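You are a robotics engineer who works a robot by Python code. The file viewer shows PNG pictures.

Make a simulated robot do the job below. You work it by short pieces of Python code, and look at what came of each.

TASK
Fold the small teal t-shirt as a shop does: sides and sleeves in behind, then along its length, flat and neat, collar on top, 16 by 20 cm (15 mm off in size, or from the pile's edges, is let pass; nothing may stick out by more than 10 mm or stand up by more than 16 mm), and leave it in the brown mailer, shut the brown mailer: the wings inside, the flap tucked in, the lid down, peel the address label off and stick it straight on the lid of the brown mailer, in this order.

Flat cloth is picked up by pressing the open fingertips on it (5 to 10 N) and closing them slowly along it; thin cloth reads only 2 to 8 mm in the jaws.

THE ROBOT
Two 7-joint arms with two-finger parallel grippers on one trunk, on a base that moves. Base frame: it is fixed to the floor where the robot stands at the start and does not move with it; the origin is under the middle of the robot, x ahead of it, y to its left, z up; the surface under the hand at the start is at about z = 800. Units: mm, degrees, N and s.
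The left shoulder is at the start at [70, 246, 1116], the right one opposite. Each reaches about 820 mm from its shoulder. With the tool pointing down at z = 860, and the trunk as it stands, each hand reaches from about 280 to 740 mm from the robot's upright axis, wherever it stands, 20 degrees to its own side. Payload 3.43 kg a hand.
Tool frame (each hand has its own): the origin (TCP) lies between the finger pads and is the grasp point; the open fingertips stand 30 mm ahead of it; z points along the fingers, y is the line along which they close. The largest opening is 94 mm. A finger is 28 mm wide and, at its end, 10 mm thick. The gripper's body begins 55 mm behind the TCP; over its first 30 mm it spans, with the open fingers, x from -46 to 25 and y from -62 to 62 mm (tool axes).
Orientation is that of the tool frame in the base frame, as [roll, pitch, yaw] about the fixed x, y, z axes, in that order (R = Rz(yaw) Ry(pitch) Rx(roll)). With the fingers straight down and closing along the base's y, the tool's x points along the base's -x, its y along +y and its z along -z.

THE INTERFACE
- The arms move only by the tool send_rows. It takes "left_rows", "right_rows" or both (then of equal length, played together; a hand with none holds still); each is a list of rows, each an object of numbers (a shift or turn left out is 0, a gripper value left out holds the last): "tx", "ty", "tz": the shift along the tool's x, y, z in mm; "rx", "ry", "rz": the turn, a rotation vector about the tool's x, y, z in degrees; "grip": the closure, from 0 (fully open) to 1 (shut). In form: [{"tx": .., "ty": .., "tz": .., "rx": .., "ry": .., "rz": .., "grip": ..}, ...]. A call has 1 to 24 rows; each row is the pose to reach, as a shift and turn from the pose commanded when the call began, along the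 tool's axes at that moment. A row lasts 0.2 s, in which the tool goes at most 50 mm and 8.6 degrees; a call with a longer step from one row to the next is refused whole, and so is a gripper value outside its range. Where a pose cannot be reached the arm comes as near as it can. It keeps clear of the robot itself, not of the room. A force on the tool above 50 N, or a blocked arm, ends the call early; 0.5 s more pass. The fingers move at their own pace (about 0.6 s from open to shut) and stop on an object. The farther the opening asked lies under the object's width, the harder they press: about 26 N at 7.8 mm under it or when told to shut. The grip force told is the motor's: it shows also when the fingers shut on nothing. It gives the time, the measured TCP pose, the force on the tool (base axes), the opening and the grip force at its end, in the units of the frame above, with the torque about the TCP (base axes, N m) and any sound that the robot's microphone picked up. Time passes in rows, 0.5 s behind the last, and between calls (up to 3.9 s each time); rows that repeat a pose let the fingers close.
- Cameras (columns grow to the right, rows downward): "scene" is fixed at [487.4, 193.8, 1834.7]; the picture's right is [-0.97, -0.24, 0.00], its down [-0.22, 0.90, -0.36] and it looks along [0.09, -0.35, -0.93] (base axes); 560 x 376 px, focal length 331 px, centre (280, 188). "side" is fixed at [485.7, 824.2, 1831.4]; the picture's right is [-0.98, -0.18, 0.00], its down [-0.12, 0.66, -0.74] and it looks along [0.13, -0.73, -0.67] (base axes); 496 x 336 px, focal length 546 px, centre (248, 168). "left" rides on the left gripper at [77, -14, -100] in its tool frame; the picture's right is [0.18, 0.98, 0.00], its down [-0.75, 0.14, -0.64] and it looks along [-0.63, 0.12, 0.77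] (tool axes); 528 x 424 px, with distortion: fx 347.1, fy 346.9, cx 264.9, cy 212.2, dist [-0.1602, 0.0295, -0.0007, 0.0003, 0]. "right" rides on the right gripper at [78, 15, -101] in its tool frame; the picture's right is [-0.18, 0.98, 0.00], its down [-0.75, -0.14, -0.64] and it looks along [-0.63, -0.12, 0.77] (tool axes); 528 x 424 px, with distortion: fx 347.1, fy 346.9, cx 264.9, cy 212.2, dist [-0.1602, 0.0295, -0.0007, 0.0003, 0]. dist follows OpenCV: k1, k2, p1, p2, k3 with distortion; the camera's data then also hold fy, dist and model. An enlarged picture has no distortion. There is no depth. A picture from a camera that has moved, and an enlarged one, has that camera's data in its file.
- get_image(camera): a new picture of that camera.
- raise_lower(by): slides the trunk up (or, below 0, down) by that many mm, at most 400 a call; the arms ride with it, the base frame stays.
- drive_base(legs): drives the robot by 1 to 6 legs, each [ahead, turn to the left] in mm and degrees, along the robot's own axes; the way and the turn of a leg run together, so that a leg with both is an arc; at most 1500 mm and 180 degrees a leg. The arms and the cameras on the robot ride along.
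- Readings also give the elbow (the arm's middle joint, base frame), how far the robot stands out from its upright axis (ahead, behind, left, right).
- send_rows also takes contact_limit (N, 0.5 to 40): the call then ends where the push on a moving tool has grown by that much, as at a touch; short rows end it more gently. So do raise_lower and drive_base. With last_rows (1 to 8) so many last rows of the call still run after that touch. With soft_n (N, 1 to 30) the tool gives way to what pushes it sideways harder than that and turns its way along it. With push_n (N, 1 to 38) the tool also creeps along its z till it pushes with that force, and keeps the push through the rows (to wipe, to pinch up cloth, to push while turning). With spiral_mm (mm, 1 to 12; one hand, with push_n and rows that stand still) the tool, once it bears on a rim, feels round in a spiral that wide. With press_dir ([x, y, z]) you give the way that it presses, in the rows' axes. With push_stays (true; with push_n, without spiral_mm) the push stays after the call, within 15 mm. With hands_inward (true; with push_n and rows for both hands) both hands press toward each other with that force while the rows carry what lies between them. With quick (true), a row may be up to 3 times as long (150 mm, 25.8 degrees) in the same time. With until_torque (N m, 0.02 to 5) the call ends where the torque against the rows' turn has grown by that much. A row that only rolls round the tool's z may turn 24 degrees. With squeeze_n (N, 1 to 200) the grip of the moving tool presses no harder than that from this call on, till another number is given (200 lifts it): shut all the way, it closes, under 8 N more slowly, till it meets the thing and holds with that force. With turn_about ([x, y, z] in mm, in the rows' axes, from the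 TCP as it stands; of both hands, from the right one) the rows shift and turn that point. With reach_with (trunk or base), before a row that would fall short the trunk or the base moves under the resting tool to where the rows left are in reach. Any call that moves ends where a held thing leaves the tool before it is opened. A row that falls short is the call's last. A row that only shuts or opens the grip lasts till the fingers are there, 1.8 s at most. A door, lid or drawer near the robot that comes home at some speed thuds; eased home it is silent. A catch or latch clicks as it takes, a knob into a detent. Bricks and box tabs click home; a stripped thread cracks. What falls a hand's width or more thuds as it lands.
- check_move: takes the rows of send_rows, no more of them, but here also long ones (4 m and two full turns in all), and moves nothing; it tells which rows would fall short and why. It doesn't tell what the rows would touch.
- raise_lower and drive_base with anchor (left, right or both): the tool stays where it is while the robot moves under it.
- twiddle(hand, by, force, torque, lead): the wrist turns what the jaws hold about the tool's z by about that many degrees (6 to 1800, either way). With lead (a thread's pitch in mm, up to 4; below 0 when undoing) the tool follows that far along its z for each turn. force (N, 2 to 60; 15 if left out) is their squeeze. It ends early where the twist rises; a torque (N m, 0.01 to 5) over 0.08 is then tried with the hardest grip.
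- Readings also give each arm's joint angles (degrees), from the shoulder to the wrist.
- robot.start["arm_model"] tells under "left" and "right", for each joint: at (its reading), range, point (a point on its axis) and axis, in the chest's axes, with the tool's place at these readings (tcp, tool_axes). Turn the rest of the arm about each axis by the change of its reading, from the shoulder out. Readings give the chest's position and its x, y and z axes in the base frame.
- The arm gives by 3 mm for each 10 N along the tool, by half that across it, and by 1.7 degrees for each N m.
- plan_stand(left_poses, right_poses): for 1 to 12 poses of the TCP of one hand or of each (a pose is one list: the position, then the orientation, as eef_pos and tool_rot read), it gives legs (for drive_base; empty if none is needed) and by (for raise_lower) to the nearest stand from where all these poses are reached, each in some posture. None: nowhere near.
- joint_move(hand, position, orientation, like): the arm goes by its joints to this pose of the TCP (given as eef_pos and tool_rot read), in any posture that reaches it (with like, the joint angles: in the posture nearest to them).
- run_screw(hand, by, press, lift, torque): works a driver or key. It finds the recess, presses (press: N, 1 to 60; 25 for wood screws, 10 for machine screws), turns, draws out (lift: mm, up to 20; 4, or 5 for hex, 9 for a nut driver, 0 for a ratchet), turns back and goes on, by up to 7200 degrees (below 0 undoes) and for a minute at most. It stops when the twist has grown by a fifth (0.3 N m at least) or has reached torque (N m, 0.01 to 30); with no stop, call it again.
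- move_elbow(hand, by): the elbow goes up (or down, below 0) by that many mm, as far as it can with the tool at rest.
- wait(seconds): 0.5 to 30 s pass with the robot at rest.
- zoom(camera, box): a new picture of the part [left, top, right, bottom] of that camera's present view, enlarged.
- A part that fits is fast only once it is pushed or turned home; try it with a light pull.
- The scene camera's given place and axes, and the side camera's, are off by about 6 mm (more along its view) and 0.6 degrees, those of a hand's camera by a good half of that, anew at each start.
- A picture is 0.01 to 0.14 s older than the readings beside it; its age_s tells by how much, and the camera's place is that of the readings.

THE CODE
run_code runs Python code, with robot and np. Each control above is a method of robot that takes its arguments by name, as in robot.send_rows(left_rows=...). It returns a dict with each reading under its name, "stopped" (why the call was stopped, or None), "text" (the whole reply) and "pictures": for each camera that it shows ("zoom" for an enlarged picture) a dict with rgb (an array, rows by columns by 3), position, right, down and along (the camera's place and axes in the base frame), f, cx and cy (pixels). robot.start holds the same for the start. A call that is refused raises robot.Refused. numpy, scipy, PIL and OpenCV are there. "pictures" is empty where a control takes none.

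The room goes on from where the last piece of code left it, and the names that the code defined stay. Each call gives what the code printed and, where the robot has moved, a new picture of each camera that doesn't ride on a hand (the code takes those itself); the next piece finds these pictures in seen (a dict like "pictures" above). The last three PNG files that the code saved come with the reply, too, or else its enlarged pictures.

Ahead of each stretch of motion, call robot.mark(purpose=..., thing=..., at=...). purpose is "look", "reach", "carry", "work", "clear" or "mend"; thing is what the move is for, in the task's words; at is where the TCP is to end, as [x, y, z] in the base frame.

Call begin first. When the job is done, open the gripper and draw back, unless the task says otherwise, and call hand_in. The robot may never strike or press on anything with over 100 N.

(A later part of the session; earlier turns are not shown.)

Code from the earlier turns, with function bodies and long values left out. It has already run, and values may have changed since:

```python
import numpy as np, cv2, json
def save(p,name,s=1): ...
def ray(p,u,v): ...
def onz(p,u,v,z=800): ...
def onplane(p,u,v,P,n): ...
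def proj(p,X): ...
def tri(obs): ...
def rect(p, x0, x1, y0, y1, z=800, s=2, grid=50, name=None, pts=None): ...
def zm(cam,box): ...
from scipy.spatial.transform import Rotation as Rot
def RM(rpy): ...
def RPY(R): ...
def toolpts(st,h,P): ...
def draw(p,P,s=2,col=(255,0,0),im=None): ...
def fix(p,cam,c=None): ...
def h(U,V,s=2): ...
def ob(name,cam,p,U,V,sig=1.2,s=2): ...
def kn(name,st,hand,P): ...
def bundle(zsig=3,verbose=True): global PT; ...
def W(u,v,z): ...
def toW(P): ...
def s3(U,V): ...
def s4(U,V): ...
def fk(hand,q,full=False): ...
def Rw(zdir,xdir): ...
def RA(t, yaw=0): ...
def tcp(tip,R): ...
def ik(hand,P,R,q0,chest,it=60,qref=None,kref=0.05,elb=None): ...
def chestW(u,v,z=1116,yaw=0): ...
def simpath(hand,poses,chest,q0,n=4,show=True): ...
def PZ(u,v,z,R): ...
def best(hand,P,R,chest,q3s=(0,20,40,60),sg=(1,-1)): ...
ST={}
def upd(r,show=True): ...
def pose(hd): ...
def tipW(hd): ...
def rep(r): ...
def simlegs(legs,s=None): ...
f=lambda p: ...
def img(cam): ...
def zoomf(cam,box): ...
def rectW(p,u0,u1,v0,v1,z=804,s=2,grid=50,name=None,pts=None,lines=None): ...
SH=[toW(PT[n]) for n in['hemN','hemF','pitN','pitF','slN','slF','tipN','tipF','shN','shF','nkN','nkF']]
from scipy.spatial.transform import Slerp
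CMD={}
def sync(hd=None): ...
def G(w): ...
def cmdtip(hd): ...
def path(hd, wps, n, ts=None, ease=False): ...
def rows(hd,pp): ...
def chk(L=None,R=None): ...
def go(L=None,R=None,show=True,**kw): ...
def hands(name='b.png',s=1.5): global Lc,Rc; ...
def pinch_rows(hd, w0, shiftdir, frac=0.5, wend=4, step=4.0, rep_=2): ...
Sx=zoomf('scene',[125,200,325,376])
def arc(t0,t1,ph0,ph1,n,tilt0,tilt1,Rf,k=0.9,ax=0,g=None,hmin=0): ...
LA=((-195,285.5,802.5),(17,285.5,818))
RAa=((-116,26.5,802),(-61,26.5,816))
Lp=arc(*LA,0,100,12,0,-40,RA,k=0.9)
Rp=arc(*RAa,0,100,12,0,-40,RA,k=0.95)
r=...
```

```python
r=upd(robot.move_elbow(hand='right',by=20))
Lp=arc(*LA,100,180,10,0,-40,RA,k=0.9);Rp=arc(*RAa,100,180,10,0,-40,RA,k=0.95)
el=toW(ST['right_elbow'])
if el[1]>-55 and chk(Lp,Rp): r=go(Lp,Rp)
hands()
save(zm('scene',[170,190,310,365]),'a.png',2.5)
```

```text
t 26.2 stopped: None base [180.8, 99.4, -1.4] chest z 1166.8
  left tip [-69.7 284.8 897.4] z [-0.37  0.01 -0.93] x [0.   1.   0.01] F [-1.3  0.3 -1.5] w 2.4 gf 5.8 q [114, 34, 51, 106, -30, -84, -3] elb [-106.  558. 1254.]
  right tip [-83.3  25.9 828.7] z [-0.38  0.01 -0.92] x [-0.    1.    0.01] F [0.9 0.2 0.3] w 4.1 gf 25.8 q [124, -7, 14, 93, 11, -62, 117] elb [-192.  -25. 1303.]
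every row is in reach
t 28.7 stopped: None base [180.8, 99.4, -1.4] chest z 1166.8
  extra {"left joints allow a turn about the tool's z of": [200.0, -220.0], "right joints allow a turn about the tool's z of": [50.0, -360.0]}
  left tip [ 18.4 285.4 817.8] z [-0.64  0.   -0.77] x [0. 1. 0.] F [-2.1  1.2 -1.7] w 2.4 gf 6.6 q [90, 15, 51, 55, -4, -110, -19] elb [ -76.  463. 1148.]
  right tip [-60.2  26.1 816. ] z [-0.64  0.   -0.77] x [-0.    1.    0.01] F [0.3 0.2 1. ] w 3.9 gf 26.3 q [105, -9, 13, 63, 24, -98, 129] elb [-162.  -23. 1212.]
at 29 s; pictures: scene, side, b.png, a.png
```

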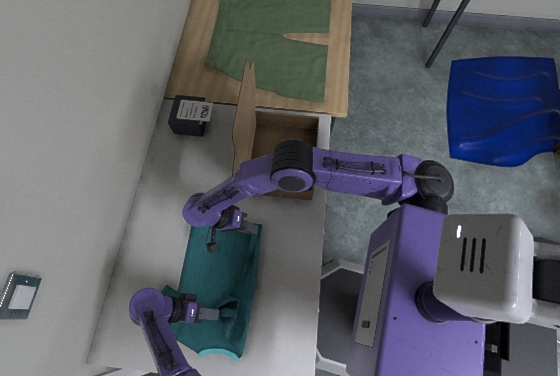

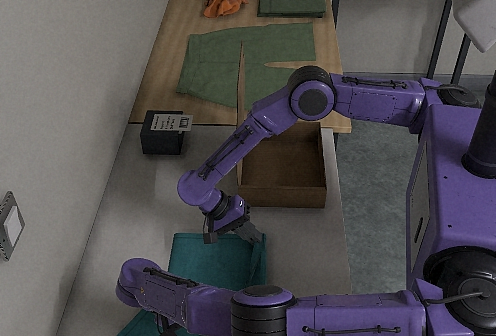

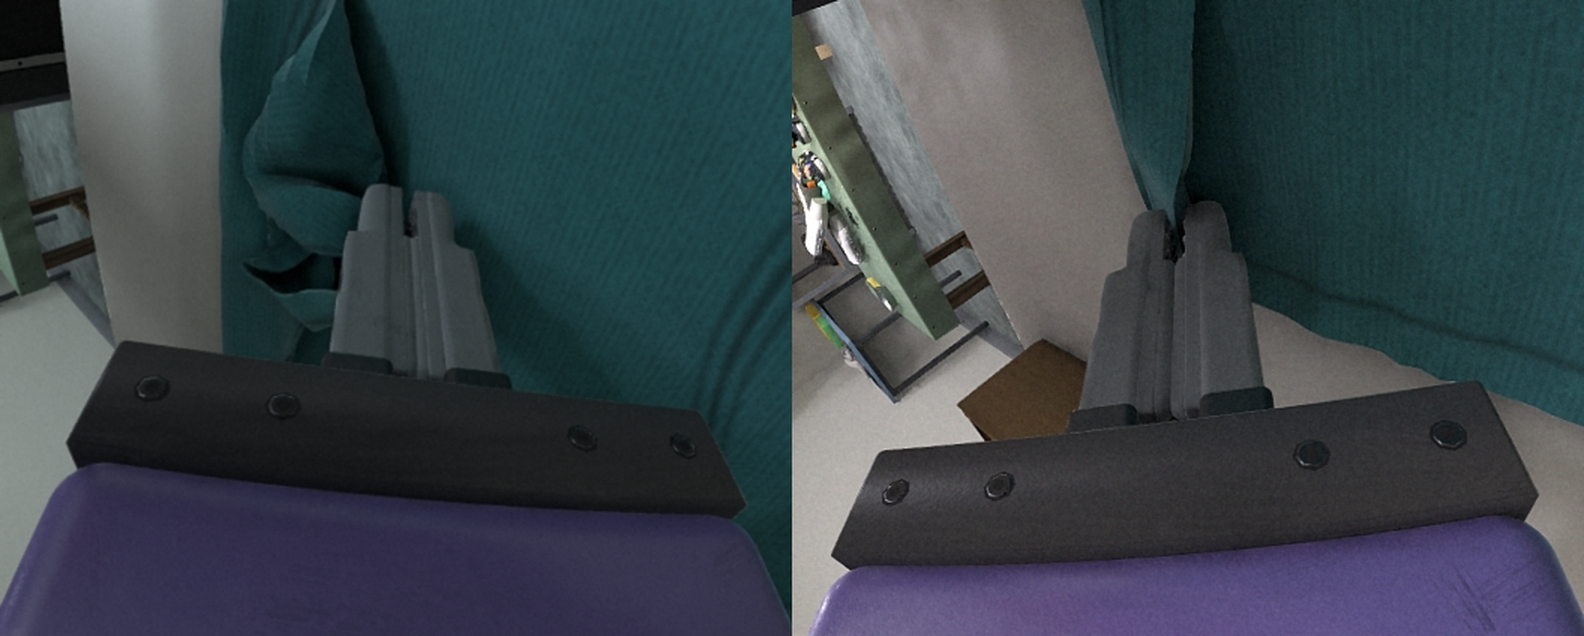

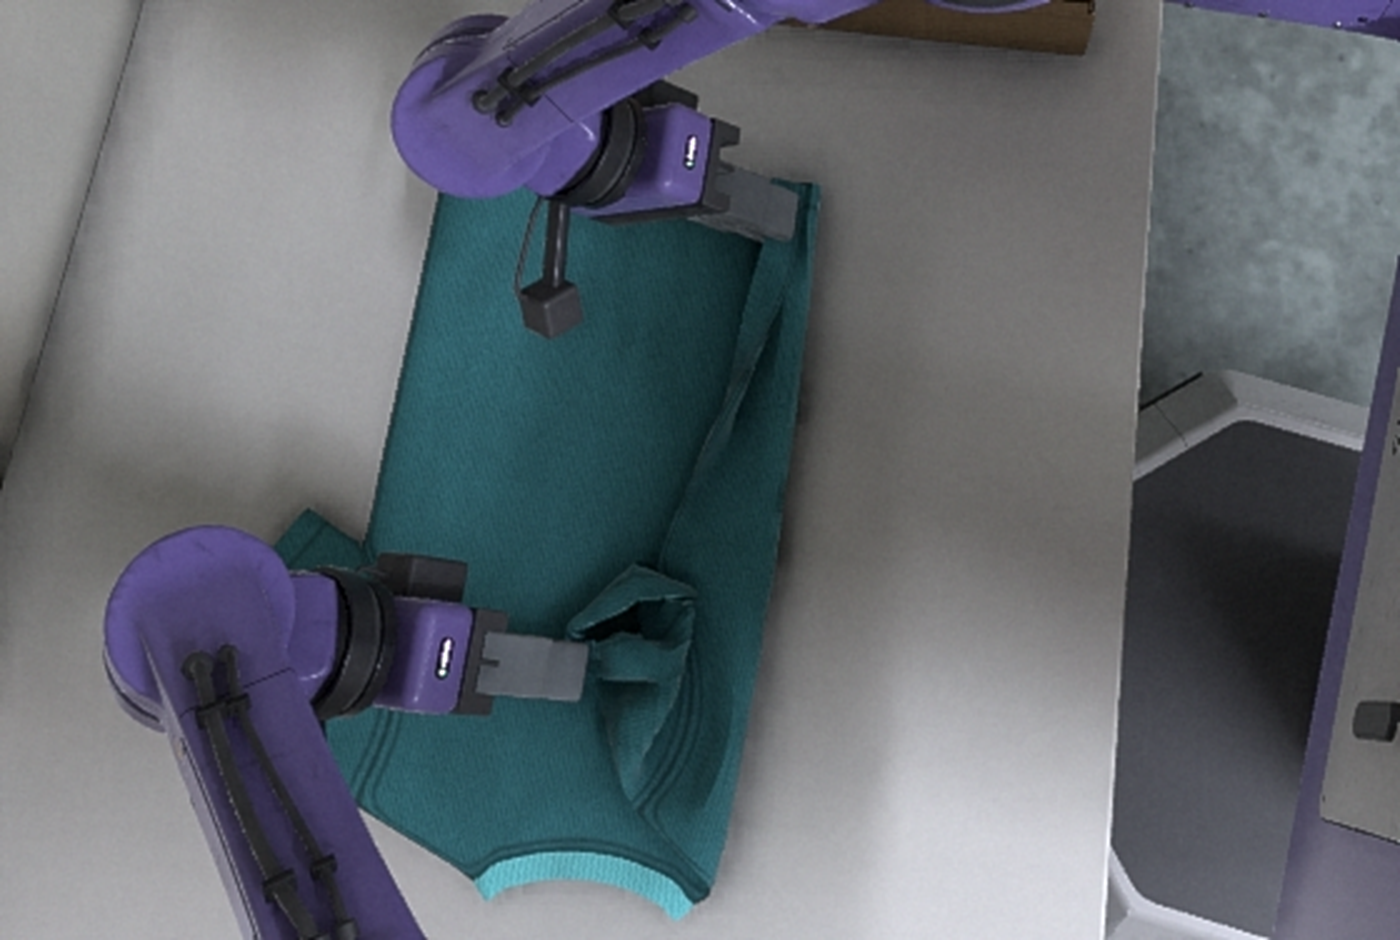

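```python
def sview(name='a.png',box=(125,200,325,376),u0=-160,u1=260,v0=-40,v1=440,s=2.6,z=806,gain=1.5,pts=None,grid=20):
    p=zoomf('scene',box);p['rgb']=np.clip(p['rgb']*float(gain),0,255).astype(np.uint8)
    rectW(p,u0,u1,v0,v1,z=z,s=s,name=name,pts=pts,grid=grid);return p
sview(box=(175,205,295,368),u0=-130,u1=160)
save(np.clip(zm('scene',[200,285,262,355])['rgb']*1.6,0,255).astype(np.uint8),'b.png',2)
```

```text
at 29 s; pictures: a.png, b.png
```

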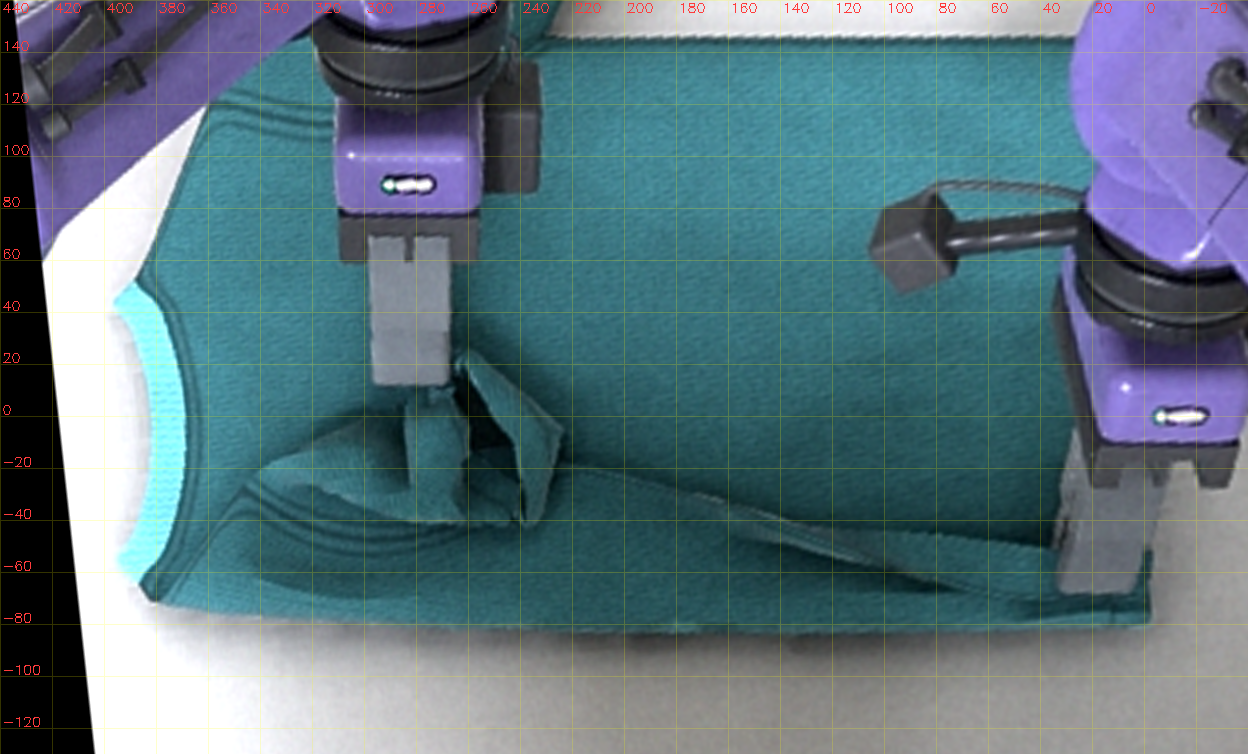

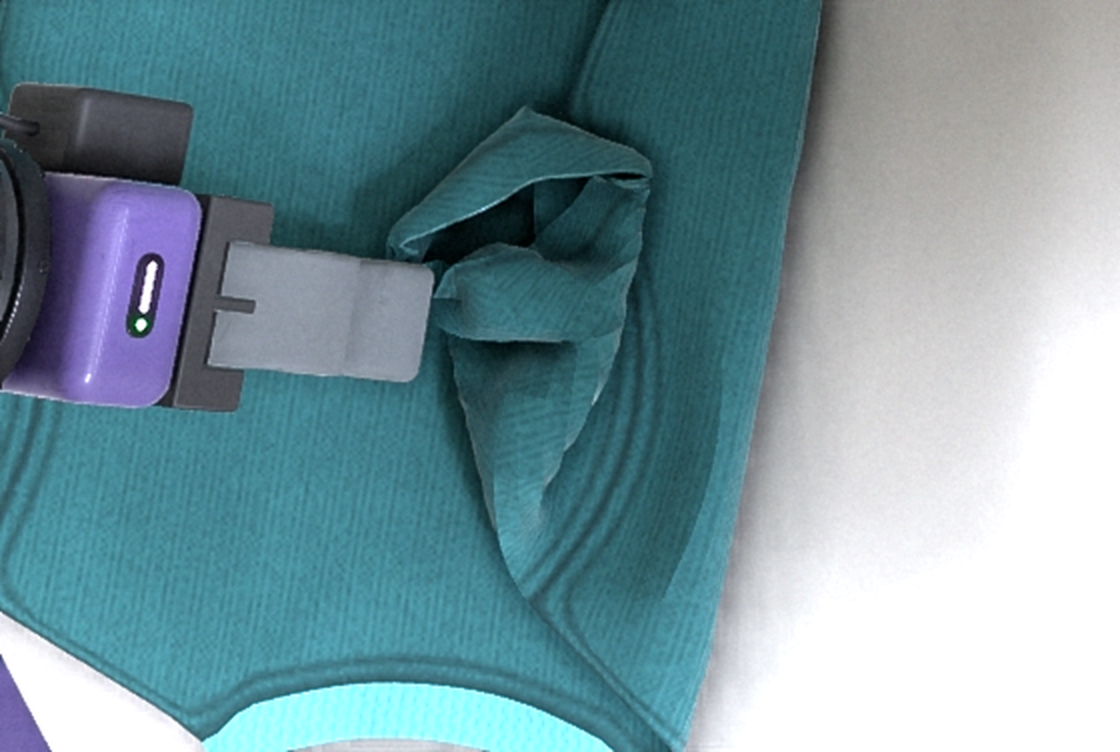

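```python
def release(hd,tilt,dback=0,w=24,out=(25,30),Rend=None,n2=6,ax=0):
    t0=cmdtip(hd);R=CMD[hd][1];s=-np.sign(tilt)   # s: direction in which the hand leads
    e=np.zeros(3);e[ax]=s;ez=np.array([0,0,1.]);a=np.radians(abs(tilt))
    up=-e*np.cos(a)+ez*np.sin(a)
    t1=t0-e*dback
    pp=[(t0-e*dback*.5,R,None),(t1+up*w*.2,R,None),(t1+up*w*.42,R,G(w)),(t1+up*w*.42,R,G(w))]
    t2=pp[-1][0];t3=t2+e*out[0]+ez*out[1]
    sl=Slerp([0,1],Rot.from_matrix([R,R if Rend is None else Rend]))
    for k in np.linspace(0,1,n2+1)[1:]: pp.append((t2+(t3-t2)*k,sl(k).as_matrix(),G(w)))
    return pp
robot.mark(purpose='clear',thing='teal t-shirt, near flap',at=W(40,285,890).tolist())
Lp=release('left',-40,dback=5,out=(35,40),Rend=RA(-15));Rp=release('right',-40,dback=2,out=(35,35),Rend=RA(-15))
if chk(Lp,Rp): r=go(Lp,Rp)
hands()
sview(box=(175,205,295,368),u0=-130,u1=160)
```

```text
every row is in reach
t 31.5 stopped: None base [180.8, 99.4, -1.4] chest z 1166.8
  extra {"left joints allow a turn about the tool's z of": [200.0, -230.0], "right joints allow a turn about the tool's z of": [60.0, -360.0]}
  left tip [ 40.6 285.  864.3] z [-0.26  0.01 -0.97] x [-0.    1.    0.01] F [-0.7  0.9 -0.7] w 24.4 gf 0.0 q [107, 26, 50, 84, -32, -83, -14] elb [ -89.  520. 1229.]
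  right tip [-35.3  26.1 857.1] z [-0.26  0.01 -0.97] x [-0.01  1.    0.01] F [ 0.2 -0.2  0. ] w 23.9 gf 0.0 q [128, -8, 13, 90, 11, -61, 115] elb [-201.  -20. 1318.]
at 32 s; pictures: scene, side, b.png, a.png
```

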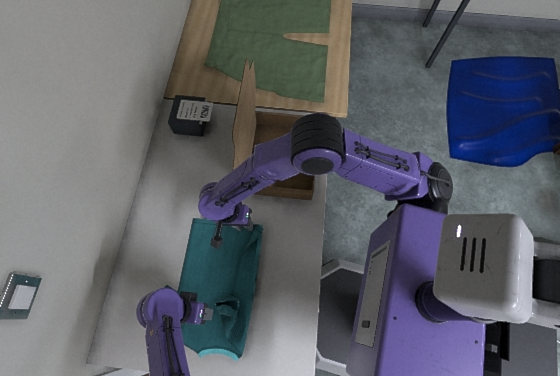

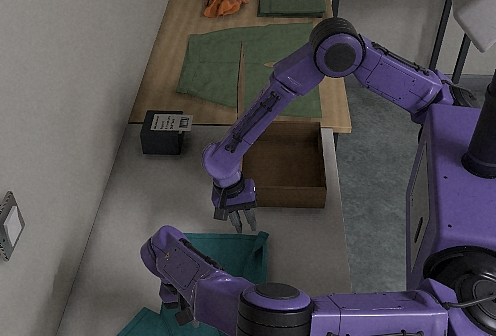

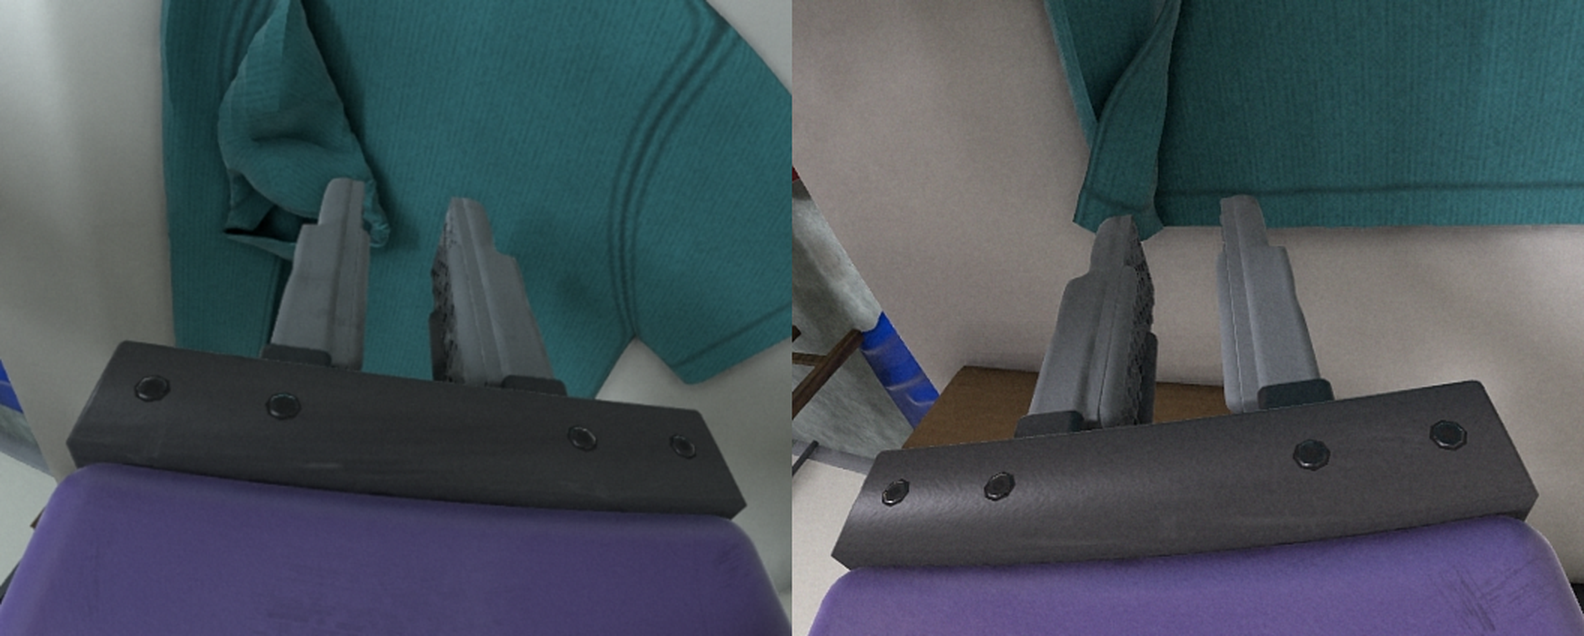

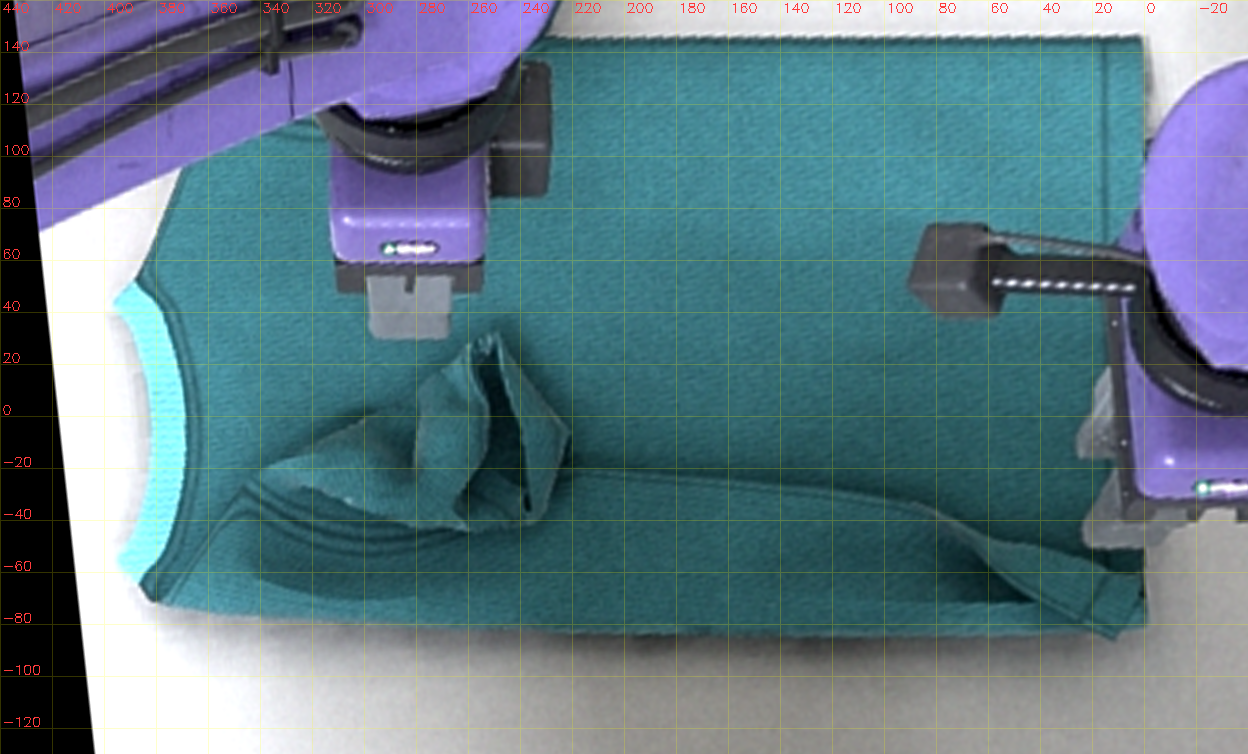

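```python
def br(p,g=1.7): return np.clip(p['rgb']*float(g),0,255).astype(np.uint8)
zl=zoomf('left',[90,0,320,185]);zr=zoomf('right',[140,0,330,185]);zs=zoomf('side',[215,215,295,290])
save(br(zl),'a.png',2);save(br(zr,2),'b.png',2);save(br(zs),'c.png',2)
```

```text
at 32 s; pictures: a.png, b.png, c.png
```

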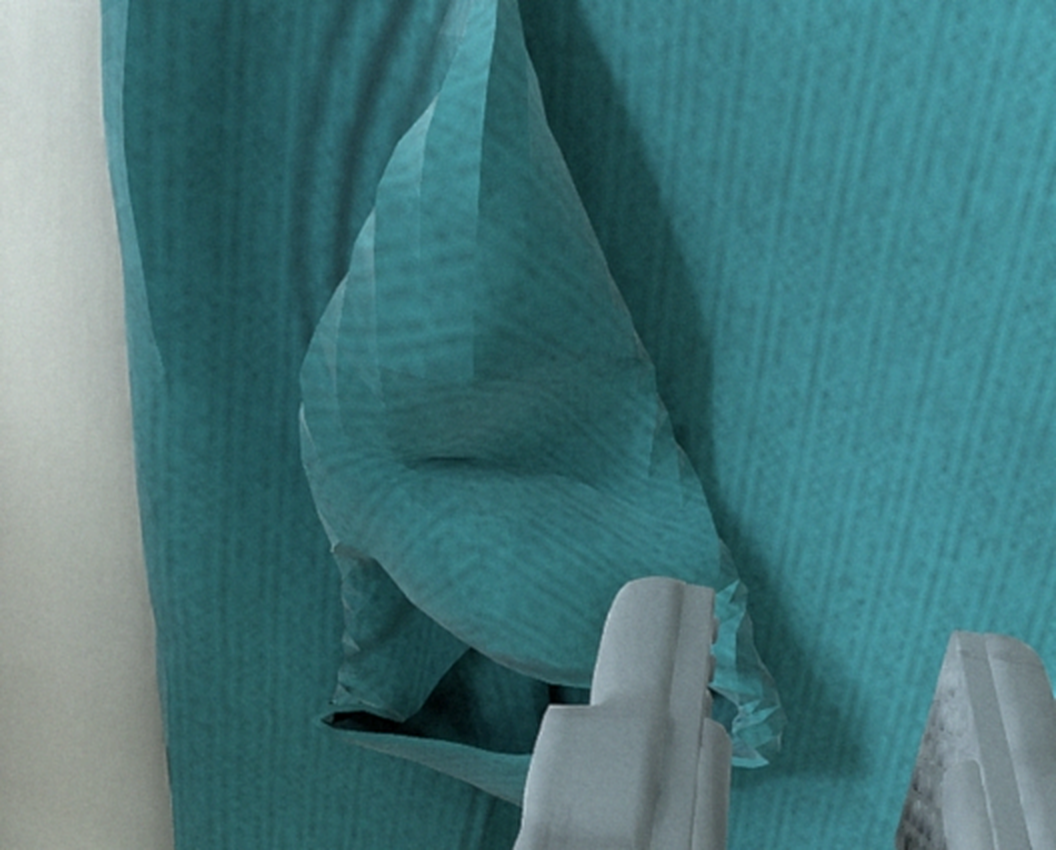

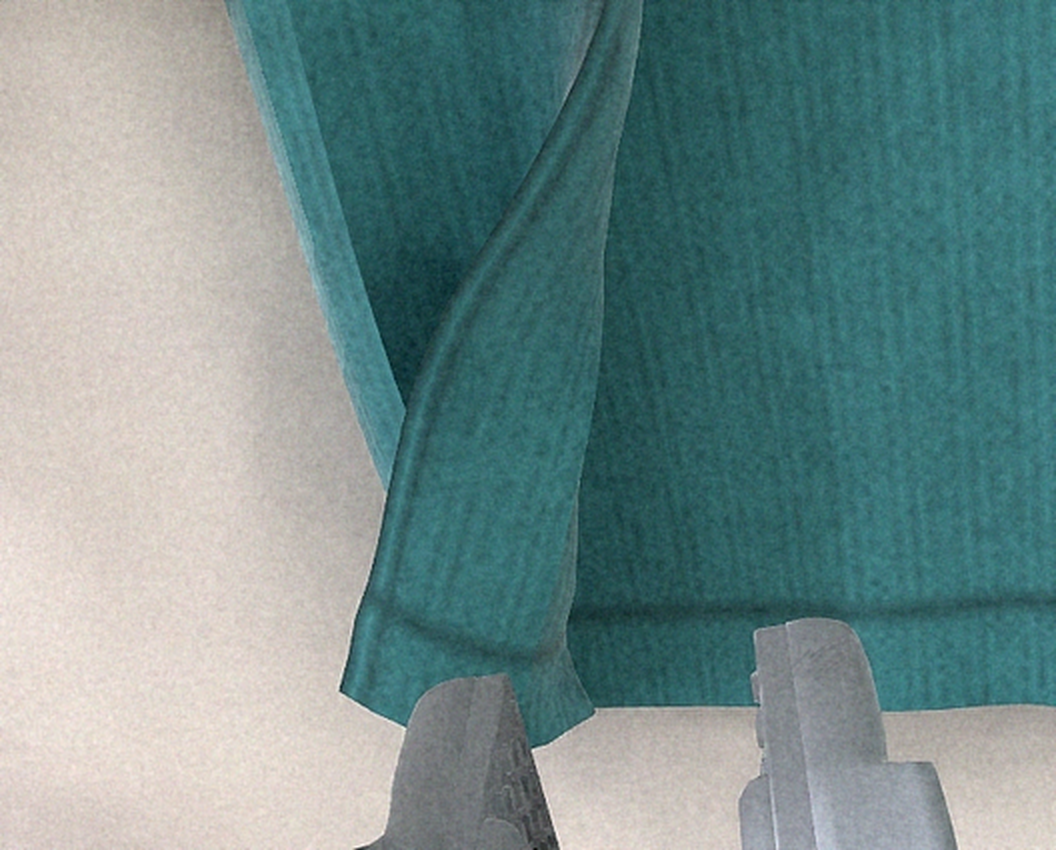

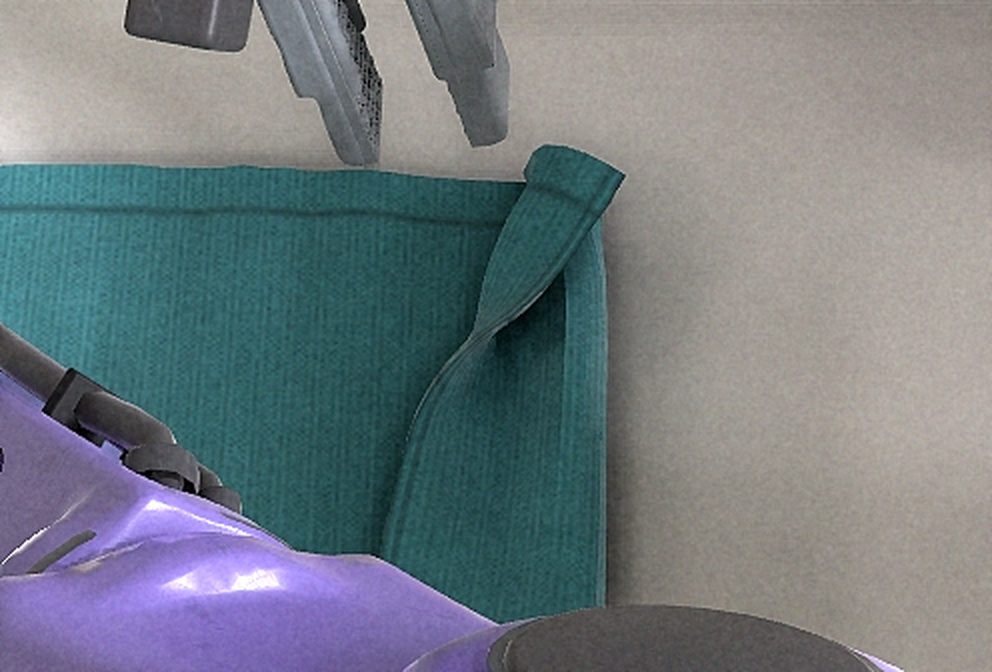

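```python
Sx=zoomf('scene',[175,205,295,368])
def spx(u,v,z=806,p=None): return tuple(proj(Sx if p is None else p,W(u,v,z)))
def T(*oo):
    X,e=tri(list(oo));print(toW(X).round(1),e);return toW(X)
T((zr,*h(341,690)),(zs,*h(626,176)),(Sx,*spx(-85,11)))
T((zr,*h(372,600)),(zs,*h(607,199)))
T((zl,*h(322,720)),(Sx,*spx(-38,237)))
T((zl,*h(775,750)),(Sx,*spx(31,251)))
T((zl,*h(335,545)),(Sx,*spx(-43,262)))
T((zl,*h(430,460)),(Sx,*spx(-22,282)))
# fold's outer edge, from the hand camera's rays
for U,V in [(240,20),(385,480)]: print([toW(onz(zr,*h(U,V),z)).round(1) for z in(803,808)])
for U,V in [(290,20),(405,410)]: print('ridge',[toW(onz(zr,*h(U,V),z)).round(1) for z in(805,810,815)])
print('ridge side',[toW(onz(zs,*h(566,290),z)).round(1) for z in(805,810,815)])
zsc=zoomf('scene',[205,290,255,350]);save(br(zsc,1.6),'a.png',2)
```

```text
[-88.2  18.3 830. ] [1.2, 1.0, 1.8]
[-82.9  28.4 827.9] [3.0, 3.0]
[-41.4 238.6 828.5] [1.0, 1.0]
[ 28.  251.6 819. ] [0.6, 0.6]
[-44.7 262.7 817.5] [0.7, 0.7]
[-25.4 282.9 825.2] [1.3, 1.3]
[array([-88. ,  91.5, 803. ]), array([-85.1,  91.9, 808. ])]
[array([-87.8,  36.9, 803. ]), array([-84.9,  38.8, 808. ])]
ridge [array([-80.6,  90.8, 805. ]), array([-77.9,  91.2, 810. ]), array([-75.2,  91.6, 815. ])]
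ridge [array([-80.6,  46.8, 805. ]), array([-77.9,  48.4, 810. ]), array([-75.2,  50.1, 815. ])]
ridge side [array([-73.8,  37.5, 805. ]), array([-73.8,  41.7, 810. ]), array([-73.7,  45.9, 815. ])]
at 32 s; pictures: a.png
```

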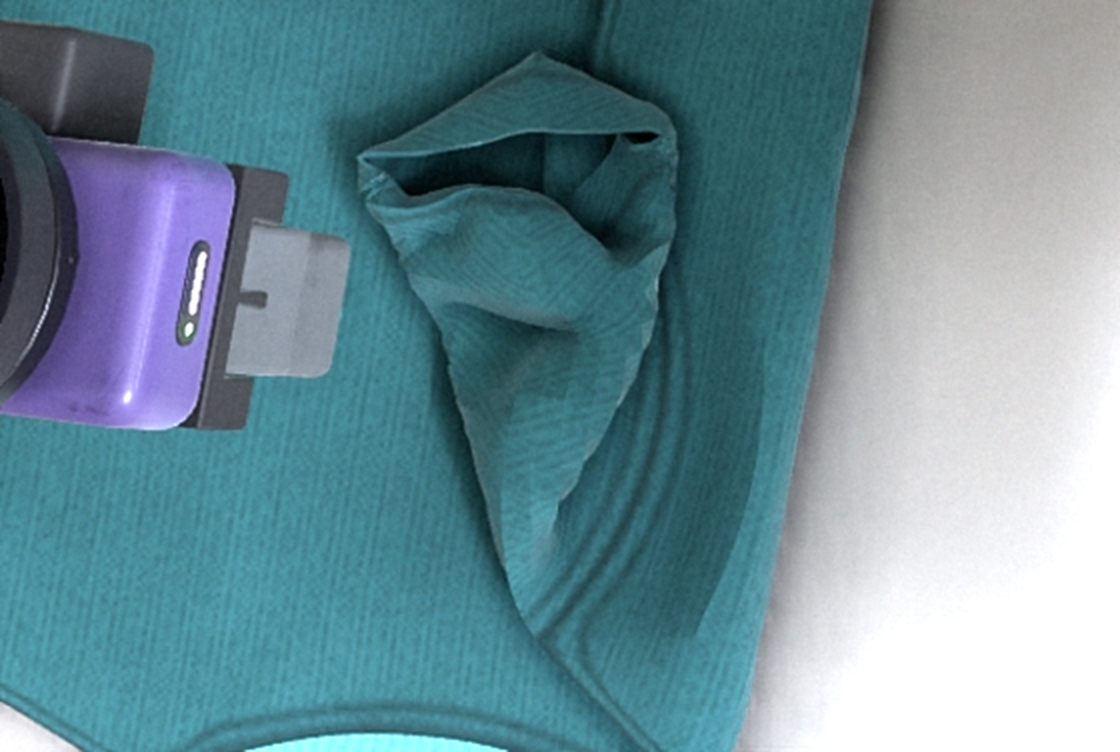

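```python
def RB(t=0,yaw=0,cam=-1):  # closing along v; camera toward the robot (cam=-1); t>0: fingers point to +u
    t=np.radians(t);return Rot.from_euler('z',yaw,degrees=True).as_matrix()@Rw([np.sin(t),0,-np.cos(t)],[cam,0,0])
robot.mark(purpose='mend',thing='teal t-shirt: stroke the doubled sleeve and hem corner flat',at=W(70,265,842).tolist())
Lp=path('left',[((-40,268,858),RB(0,-20),36),((-66,265,842),RB(0),36),((-66,265,821),RB(0),36)],15,ts=[7,10,12.5])
Rp=path('right',[((-85,27,856),RA(-10),0),((-108,28,843),RA(-10),0),((-108,28,821),RA(-10),0)],15,ts=[7,10,12.5])
if chk(Lp,Rp): r=go(Lp,Rp)
hands()
Lp=path('left',[((-35,265,813),None,40),((0,265,811),None,52),((70,262,811),None,76)],16)
Rp=path('right',[((-60,27,820),None,0),((-35,25,813),None,0),((-5,24,812),None,0)],16)
r=go(Lp,Rp)
hands('c.png')
sview(box=(175,205,295,368),u0=-130,u1=160);
```

```text
every row is in reach
t 35.0 stopped: None base [180.8, 99.4, -1.4] chest z 1165.9
  extra {"left joints allow a turn about the tool's z of": [280.0, -120.0], "right joints allow a turn about the tool's z of": [40.0, -350.0]}
  left tip [-64.7 264.7 820.3] z [ 0.    0.01 -1.  ] x [-1. -0. -0.] F [ 0.   0.1 -0.2] w 34.4 gf 0.1 q [129, 3, 27, 117, -47, -32, 86] elb [-128.  424. 1329.]
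  right tip [-108.    27.2  820.5] z [-0.18  0.01 -0.98] x [-0.01  1.    0.01] F [ 0.5 -0.2  0.2] w 0.0 gf 20.1 q [132, -9, 14, 111, 5, -37, 110] elb [-215.  -11. 1337.]
t 38.7 stopped: None base [180.8, 99.4, -1.4] chest z 1166.7
  extra {"left joints allow a turn about the tool's z of": [260.0, -140.0], "right joints allow a turn about the tool's z of": [70.0, -340.0]}
  left tip [ 71.3 262.1 810.6] z [ 0.01  0.01 -1.  ] x [-1.   -0.   -0.01] F [-0.  -0.1 -0.6] w 76.3 gf 0.1 q [114, 10, 31, 86, -37, -51, 69] elb [ -90.  448. 1259.]
  right tip [ -4.6  23.3 811.4] z [-0.18  0.01 -0.98] x [-0.01  1.    0.01] F [ 0.1  0.1 -0.2] w 0.0 gf 20.3 q [119, -9, 12, 84, 8, -54, 113] elb [-182.  -18. 1281.]
at 39 s; pictures: scene, side, b.png, c.png, a.png
```

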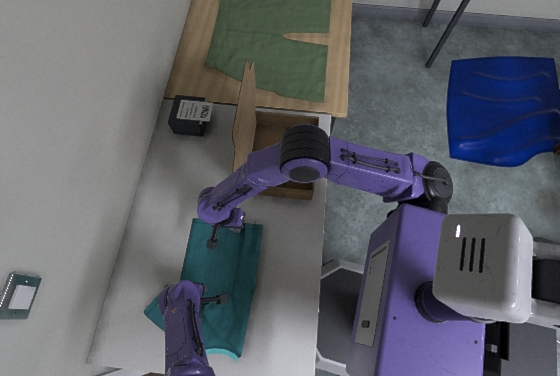

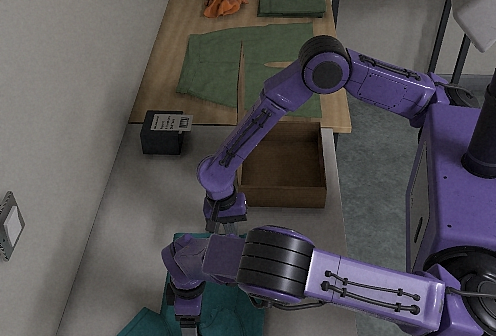

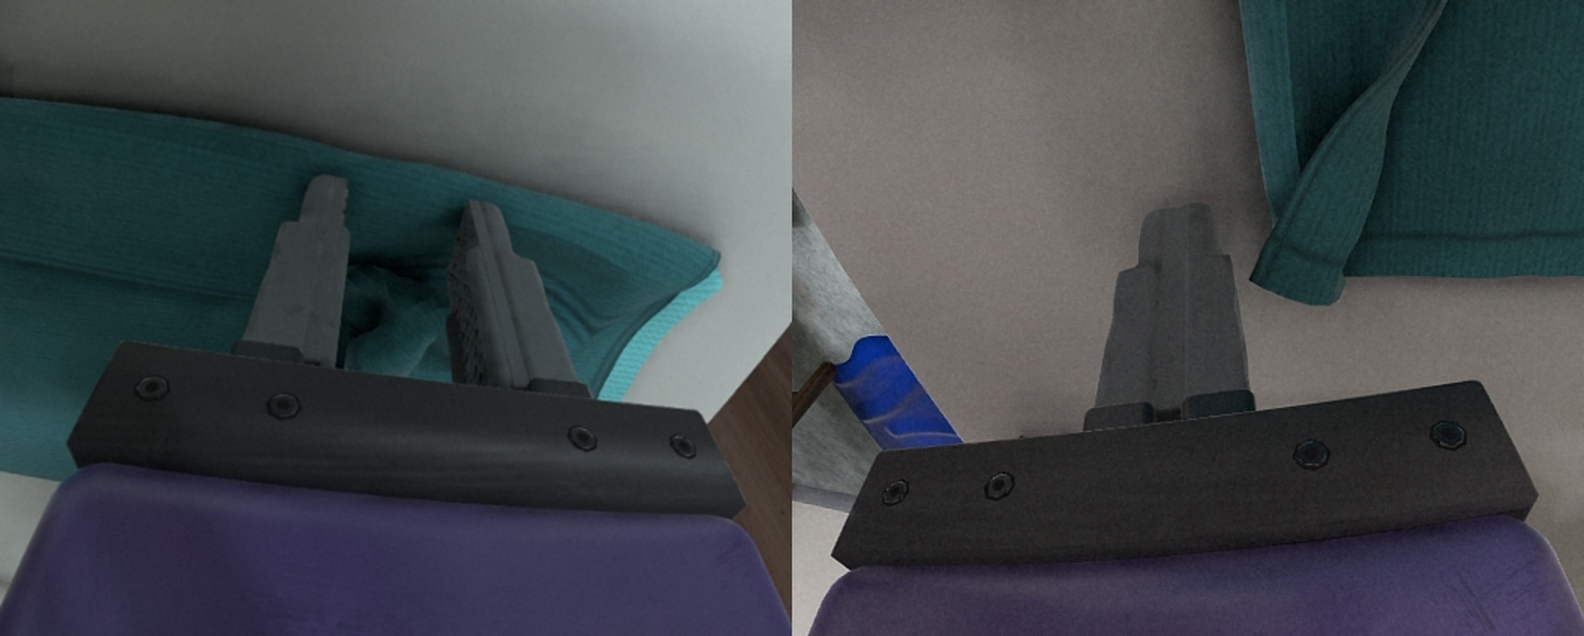

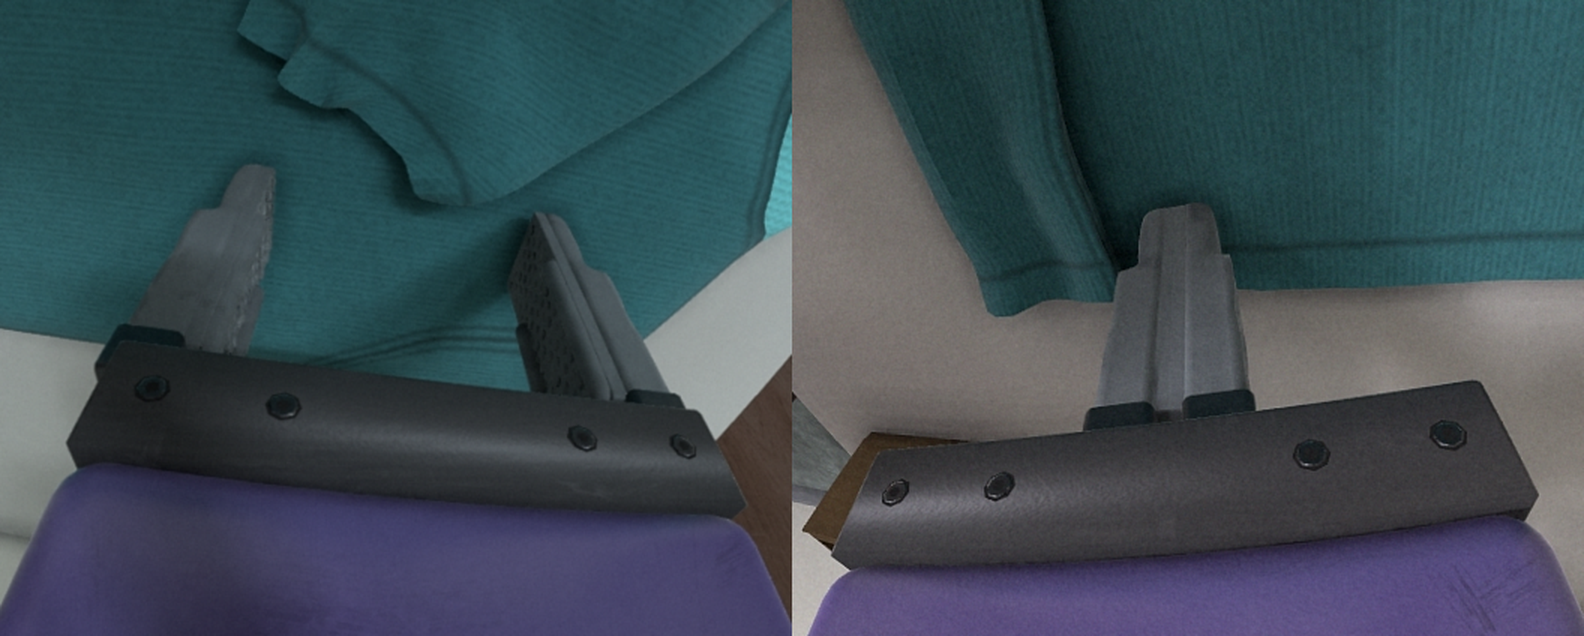

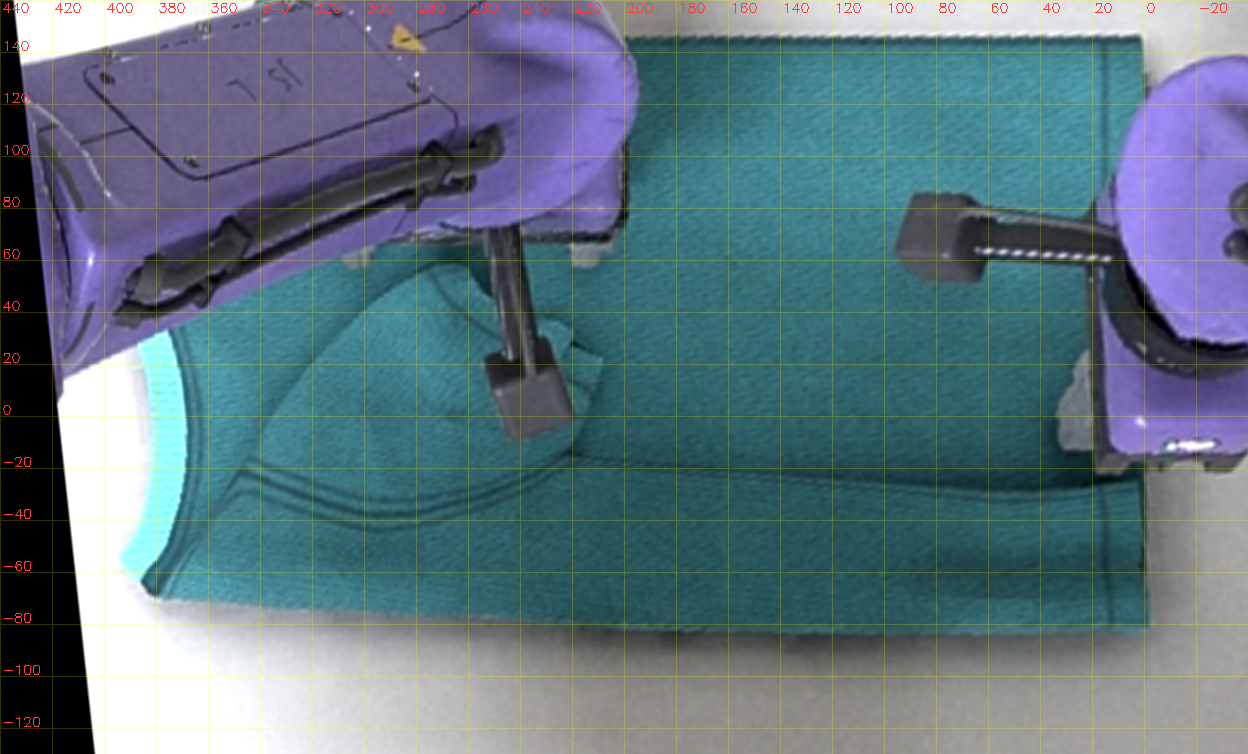

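```python
robot.mark(purpose='mend',thing='teal t-shirt: roll the near fold straight at the shoulder',at=W(-74,332,836).tolist())
Lp=path('left',[((60,270,835),RB(0),60),((-30,325,838),RB(0),35),((-51,332,825),RB(0),35),((-51,332,807.5),RB(0),35)],12,ts=[2,6.5,8.5,12])
Rp=path('right',[((10,24,835),RA(-5),22),((100,26,840),RA(0),22),((130.5,26,818),RA(0),22)],12,ts=[3,8,12])
if chk(Lp,Rp): r=go(Lp,Rp)
hands()
Lp=path('left',[((-73,333,807),None,None)],8)
r=go(Lp)
hands('c.png')
sview(box=(175,205,295,368),u0=-130,u1=160);
```

```text
every row is in reach
t 41.6 stopped: None base [180.8, 99.4, -1.4] chest z 1166.2
  extra {"left joints allow a turn about the tool's z of": [270.0, -170.0], "right joints allow a turn about the tool's z of": [60.0, -310.0]}
  left tip [-49.8 331.8 807.5] z [-0.  0. -1.] x [-1. -0. -0.] F [ 0.3 -0.1  0.3] w 35.3 gf 0.0 q [129, 12, 19, 119, -55, -29, 80] elb [-122.  471. 1324.]
  right tip [130.5  26.6 817.5] z [-0.  0. -1.] x [-0.  1.  0.] F [ 0.1 -0.3  0. ] w 22.0 gf 0.1 q [103, -12, 9, 47, 11, -66, 115] elb [-161.  -10. 1201.]
t 43.8 stopped: None base [180.8, 99.4, -1.4] chest z 1166.2
  extra {"left joints allow a turn about the tool's z of": [270.0, -170.0]}
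  left tip [-71.3 333.3 806.8] z [-0.  0. -1.] x [-1. -0. -0.] F [ 0.5 -1.1  0.8] w 35.3 gf 0.1 q [131, 9, 17, 124, -57, -25, 83] elb [-128.  457. 1334.]
  right tip [130.3  26.3 817.2] z [-0.  0. -1.] x [-0.  1.  0.] F [ 0.1 -0.3  0.2] w 22.0 gf 0.0 q [103, -12, 9, 47, 11, -65, 115] elb [-161.  -10. 1201.]
at 44 s; pictures: scene, side, b.png, c.png, a.png
```

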